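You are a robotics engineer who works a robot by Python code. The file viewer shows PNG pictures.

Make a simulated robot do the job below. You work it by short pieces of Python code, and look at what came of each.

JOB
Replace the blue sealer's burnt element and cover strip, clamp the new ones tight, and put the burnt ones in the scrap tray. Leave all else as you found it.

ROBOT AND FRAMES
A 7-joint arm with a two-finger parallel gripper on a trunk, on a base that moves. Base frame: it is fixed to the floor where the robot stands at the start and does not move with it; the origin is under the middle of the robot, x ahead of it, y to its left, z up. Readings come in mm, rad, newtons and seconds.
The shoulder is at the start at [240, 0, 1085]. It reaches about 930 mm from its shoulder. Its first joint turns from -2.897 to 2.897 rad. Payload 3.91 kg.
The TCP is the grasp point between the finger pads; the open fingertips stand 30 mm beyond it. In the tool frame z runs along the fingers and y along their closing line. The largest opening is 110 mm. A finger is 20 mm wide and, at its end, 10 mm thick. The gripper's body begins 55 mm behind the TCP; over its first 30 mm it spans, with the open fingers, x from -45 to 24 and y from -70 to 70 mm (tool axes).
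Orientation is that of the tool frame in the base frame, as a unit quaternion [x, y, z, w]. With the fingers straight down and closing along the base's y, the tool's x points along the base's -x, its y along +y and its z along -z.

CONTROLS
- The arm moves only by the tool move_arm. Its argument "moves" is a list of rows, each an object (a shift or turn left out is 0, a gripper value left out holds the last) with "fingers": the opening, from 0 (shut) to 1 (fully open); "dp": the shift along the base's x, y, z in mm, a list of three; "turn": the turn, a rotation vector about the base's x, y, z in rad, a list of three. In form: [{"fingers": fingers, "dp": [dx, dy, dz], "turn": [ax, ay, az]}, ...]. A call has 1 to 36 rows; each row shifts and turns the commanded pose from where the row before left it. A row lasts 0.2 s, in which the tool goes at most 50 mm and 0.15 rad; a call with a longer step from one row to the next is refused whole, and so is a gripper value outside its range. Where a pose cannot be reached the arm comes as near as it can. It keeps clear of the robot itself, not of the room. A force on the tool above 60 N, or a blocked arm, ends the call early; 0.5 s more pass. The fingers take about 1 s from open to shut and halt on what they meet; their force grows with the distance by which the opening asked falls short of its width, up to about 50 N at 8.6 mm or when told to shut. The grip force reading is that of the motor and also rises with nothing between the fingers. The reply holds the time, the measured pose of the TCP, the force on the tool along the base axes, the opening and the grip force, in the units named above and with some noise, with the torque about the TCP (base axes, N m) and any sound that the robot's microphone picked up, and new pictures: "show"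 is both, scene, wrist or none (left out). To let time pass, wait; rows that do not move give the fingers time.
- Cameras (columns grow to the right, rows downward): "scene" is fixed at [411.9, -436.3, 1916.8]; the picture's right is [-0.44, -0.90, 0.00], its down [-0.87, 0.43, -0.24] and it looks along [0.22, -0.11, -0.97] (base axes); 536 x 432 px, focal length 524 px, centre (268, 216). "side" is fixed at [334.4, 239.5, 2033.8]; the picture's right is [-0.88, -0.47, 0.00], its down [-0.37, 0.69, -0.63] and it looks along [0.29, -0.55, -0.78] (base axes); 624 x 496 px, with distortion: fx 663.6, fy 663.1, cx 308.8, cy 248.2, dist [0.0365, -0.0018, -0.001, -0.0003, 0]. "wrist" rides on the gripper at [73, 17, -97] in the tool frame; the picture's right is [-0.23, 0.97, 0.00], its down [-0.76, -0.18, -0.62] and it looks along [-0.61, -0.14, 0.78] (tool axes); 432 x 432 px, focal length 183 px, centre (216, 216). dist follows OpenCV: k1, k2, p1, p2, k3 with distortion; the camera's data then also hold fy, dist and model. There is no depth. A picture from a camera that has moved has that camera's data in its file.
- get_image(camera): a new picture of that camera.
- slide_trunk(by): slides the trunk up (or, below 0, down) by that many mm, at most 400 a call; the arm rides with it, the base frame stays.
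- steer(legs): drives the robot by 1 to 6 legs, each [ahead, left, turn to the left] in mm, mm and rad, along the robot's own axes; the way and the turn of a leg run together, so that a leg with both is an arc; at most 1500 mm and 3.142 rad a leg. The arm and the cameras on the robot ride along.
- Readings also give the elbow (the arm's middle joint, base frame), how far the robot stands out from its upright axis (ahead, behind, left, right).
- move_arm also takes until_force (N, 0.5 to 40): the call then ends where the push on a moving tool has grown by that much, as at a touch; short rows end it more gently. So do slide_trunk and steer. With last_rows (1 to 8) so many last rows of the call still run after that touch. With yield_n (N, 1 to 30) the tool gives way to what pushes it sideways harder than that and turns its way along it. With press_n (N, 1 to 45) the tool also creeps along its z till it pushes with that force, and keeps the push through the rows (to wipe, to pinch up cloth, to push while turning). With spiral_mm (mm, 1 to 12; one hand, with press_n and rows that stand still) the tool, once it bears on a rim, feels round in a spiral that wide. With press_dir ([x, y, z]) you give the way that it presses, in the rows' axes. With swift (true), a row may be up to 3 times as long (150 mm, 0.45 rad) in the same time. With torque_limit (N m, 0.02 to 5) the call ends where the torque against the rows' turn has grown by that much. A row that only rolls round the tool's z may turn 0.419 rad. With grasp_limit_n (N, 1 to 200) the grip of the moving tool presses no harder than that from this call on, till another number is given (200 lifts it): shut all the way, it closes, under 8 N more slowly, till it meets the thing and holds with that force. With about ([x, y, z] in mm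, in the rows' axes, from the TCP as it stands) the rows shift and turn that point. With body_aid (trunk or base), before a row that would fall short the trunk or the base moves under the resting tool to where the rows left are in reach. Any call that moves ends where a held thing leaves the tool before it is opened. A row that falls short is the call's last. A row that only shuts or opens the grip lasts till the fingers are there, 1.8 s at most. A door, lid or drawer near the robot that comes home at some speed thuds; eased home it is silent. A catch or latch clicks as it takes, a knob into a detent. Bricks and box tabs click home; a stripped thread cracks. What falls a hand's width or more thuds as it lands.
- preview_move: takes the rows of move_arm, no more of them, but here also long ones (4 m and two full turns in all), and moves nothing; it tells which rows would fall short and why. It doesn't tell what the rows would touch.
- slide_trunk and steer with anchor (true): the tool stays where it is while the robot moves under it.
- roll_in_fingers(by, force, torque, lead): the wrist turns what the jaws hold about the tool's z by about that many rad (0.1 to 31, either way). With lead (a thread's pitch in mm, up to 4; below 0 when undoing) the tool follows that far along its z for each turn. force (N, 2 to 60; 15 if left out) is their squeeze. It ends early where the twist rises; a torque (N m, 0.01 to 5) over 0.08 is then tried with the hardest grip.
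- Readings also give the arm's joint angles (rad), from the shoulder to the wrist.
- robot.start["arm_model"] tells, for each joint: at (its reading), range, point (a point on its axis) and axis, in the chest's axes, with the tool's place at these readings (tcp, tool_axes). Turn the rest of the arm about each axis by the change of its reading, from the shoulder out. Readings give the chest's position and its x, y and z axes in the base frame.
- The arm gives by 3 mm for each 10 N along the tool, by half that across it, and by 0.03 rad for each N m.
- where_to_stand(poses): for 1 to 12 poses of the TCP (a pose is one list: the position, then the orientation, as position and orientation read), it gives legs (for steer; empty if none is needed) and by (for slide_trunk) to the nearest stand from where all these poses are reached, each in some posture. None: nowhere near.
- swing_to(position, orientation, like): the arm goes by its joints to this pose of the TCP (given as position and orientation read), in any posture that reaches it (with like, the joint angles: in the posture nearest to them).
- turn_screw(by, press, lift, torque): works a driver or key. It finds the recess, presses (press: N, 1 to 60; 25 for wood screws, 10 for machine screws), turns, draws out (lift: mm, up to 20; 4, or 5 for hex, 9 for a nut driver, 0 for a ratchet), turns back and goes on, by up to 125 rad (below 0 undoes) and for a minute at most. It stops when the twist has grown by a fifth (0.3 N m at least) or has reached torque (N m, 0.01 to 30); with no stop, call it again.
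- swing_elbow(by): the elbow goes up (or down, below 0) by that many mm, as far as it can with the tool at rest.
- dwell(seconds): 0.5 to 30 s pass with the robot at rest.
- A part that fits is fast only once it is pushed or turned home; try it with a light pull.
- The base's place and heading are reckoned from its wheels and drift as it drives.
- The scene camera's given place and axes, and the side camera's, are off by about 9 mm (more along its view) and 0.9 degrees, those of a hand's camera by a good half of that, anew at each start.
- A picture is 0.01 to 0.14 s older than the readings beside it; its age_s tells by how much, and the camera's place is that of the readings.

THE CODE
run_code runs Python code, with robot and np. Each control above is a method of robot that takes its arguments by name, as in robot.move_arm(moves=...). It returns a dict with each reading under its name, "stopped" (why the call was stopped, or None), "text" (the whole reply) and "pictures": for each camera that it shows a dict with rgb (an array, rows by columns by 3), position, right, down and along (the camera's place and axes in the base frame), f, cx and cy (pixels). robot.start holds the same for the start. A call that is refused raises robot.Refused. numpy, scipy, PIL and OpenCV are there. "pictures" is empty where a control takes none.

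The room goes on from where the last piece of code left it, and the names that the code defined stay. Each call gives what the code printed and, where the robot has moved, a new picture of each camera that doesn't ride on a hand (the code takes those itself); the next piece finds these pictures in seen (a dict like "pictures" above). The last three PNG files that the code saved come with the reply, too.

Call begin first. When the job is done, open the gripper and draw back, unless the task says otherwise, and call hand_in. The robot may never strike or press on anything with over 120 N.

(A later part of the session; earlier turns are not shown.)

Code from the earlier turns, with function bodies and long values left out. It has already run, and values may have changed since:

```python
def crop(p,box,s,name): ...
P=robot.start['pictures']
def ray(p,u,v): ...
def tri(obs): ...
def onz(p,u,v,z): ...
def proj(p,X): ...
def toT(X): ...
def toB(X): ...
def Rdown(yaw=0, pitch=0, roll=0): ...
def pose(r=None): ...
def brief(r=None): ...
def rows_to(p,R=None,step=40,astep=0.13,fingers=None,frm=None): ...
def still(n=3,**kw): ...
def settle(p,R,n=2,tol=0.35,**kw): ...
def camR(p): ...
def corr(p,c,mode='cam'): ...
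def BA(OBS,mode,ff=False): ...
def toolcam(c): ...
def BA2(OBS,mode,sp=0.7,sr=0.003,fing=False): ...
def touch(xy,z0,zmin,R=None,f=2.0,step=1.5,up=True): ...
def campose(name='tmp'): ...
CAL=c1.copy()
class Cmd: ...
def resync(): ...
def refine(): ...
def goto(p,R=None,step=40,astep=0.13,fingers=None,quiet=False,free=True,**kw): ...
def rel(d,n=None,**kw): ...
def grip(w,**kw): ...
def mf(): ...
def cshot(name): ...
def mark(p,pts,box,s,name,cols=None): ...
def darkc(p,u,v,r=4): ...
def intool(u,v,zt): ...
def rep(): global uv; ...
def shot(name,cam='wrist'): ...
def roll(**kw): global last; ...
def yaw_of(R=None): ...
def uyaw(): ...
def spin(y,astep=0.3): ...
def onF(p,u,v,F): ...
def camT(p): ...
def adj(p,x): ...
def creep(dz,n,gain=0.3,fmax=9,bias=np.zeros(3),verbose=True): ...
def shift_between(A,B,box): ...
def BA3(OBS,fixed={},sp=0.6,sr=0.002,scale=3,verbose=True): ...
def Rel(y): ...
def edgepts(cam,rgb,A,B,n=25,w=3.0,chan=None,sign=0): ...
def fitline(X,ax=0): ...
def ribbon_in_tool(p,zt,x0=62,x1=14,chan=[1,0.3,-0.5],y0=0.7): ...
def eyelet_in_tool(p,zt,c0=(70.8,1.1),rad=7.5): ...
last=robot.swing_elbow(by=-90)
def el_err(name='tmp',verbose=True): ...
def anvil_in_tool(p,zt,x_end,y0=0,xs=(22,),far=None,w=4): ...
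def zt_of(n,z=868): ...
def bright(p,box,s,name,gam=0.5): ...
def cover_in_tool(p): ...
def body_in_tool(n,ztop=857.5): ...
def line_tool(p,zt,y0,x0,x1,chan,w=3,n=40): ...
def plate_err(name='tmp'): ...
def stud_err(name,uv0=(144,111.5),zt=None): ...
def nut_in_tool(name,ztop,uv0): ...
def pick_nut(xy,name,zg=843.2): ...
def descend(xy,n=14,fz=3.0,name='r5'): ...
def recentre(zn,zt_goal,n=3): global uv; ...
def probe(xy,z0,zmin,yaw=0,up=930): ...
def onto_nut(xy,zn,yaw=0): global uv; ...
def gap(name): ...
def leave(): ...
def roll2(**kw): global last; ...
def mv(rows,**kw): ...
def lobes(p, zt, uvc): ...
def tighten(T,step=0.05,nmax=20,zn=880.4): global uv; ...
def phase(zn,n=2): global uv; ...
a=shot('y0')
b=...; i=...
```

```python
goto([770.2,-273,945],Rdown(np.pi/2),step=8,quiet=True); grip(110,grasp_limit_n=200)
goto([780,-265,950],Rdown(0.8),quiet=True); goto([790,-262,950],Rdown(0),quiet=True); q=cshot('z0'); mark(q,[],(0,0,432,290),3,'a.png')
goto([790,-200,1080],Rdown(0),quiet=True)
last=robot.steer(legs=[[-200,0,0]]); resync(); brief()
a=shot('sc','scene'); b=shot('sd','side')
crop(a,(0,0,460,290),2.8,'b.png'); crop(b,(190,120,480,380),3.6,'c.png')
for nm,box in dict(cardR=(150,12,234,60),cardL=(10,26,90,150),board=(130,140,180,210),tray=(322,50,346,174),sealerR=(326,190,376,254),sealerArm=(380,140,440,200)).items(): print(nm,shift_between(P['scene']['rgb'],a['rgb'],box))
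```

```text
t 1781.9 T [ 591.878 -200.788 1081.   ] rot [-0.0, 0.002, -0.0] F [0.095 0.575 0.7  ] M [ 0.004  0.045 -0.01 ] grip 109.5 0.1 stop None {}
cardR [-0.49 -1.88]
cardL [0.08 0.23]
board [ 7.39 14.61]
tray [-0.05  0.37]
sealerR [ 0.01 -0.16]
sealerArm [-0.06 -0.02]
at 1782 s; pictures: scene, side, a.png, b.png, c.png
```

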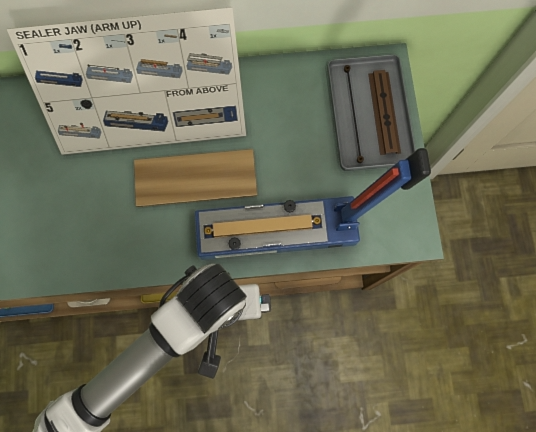

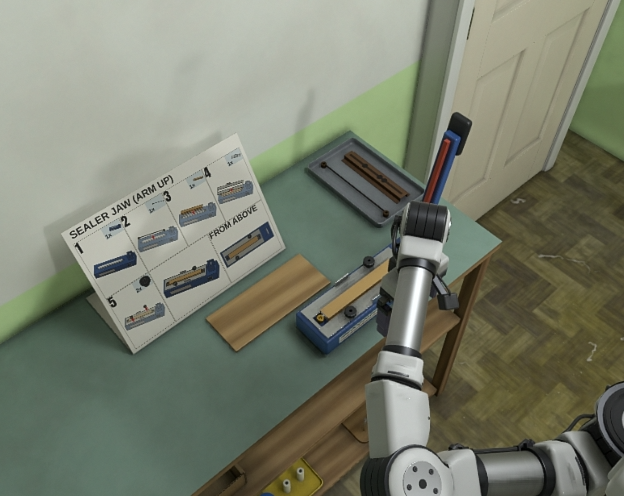

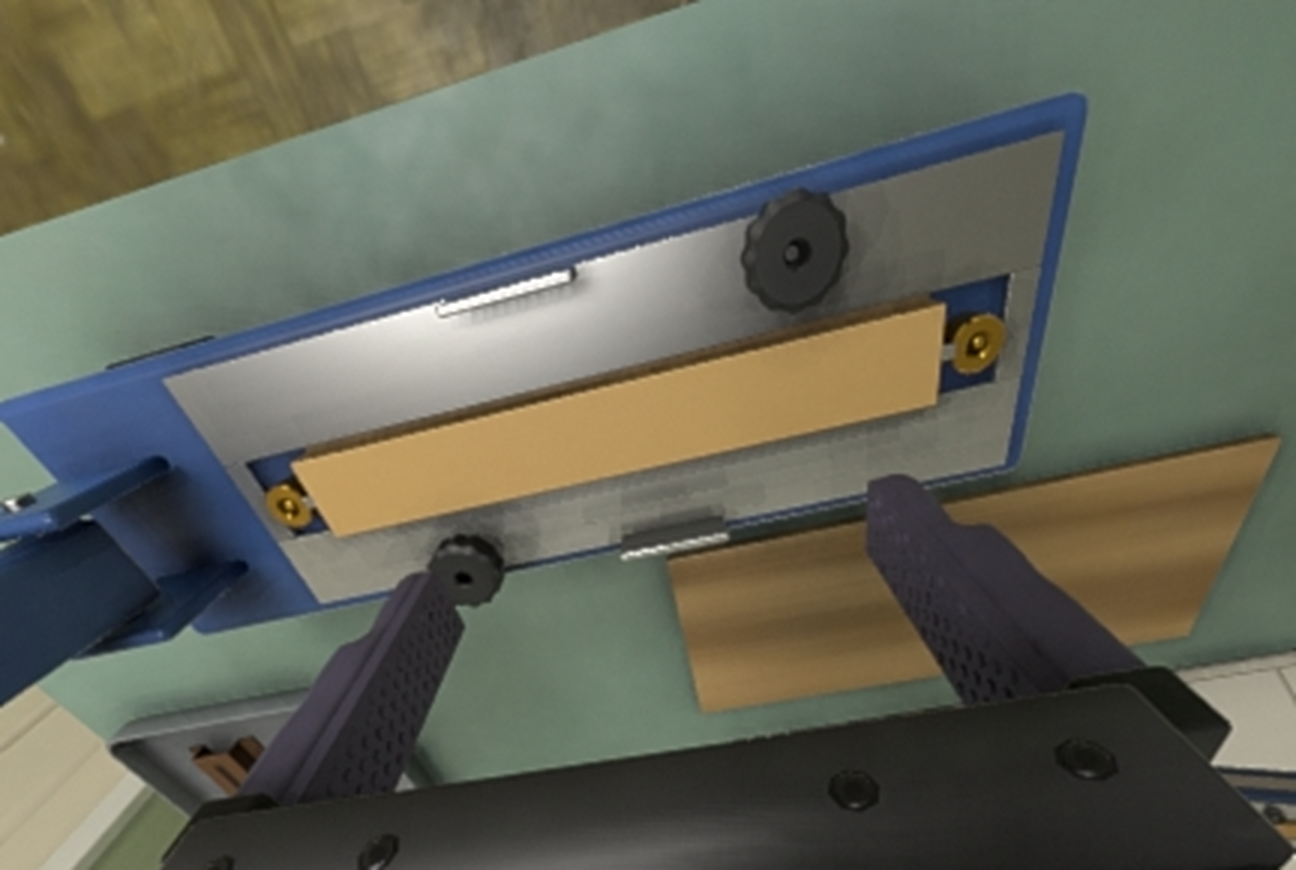

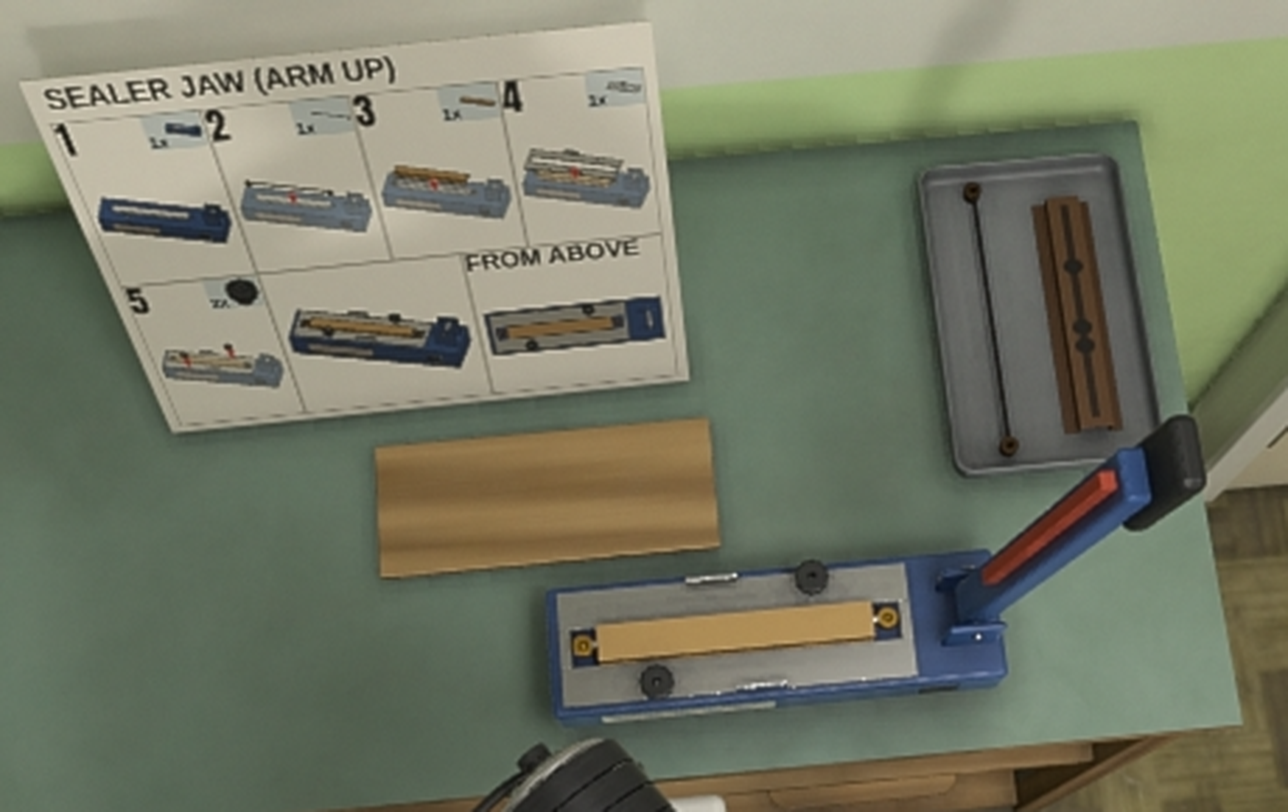

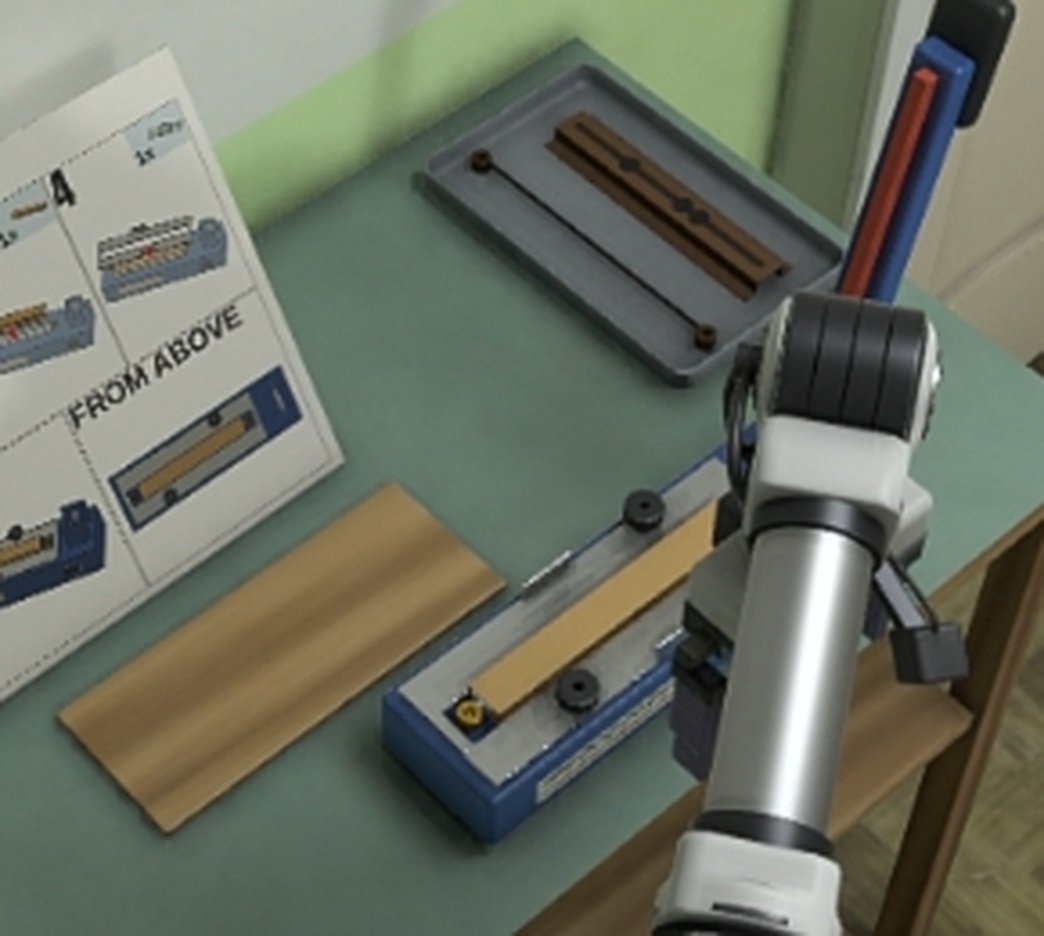

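Request:
hand_in()

```text
Handed in.
```

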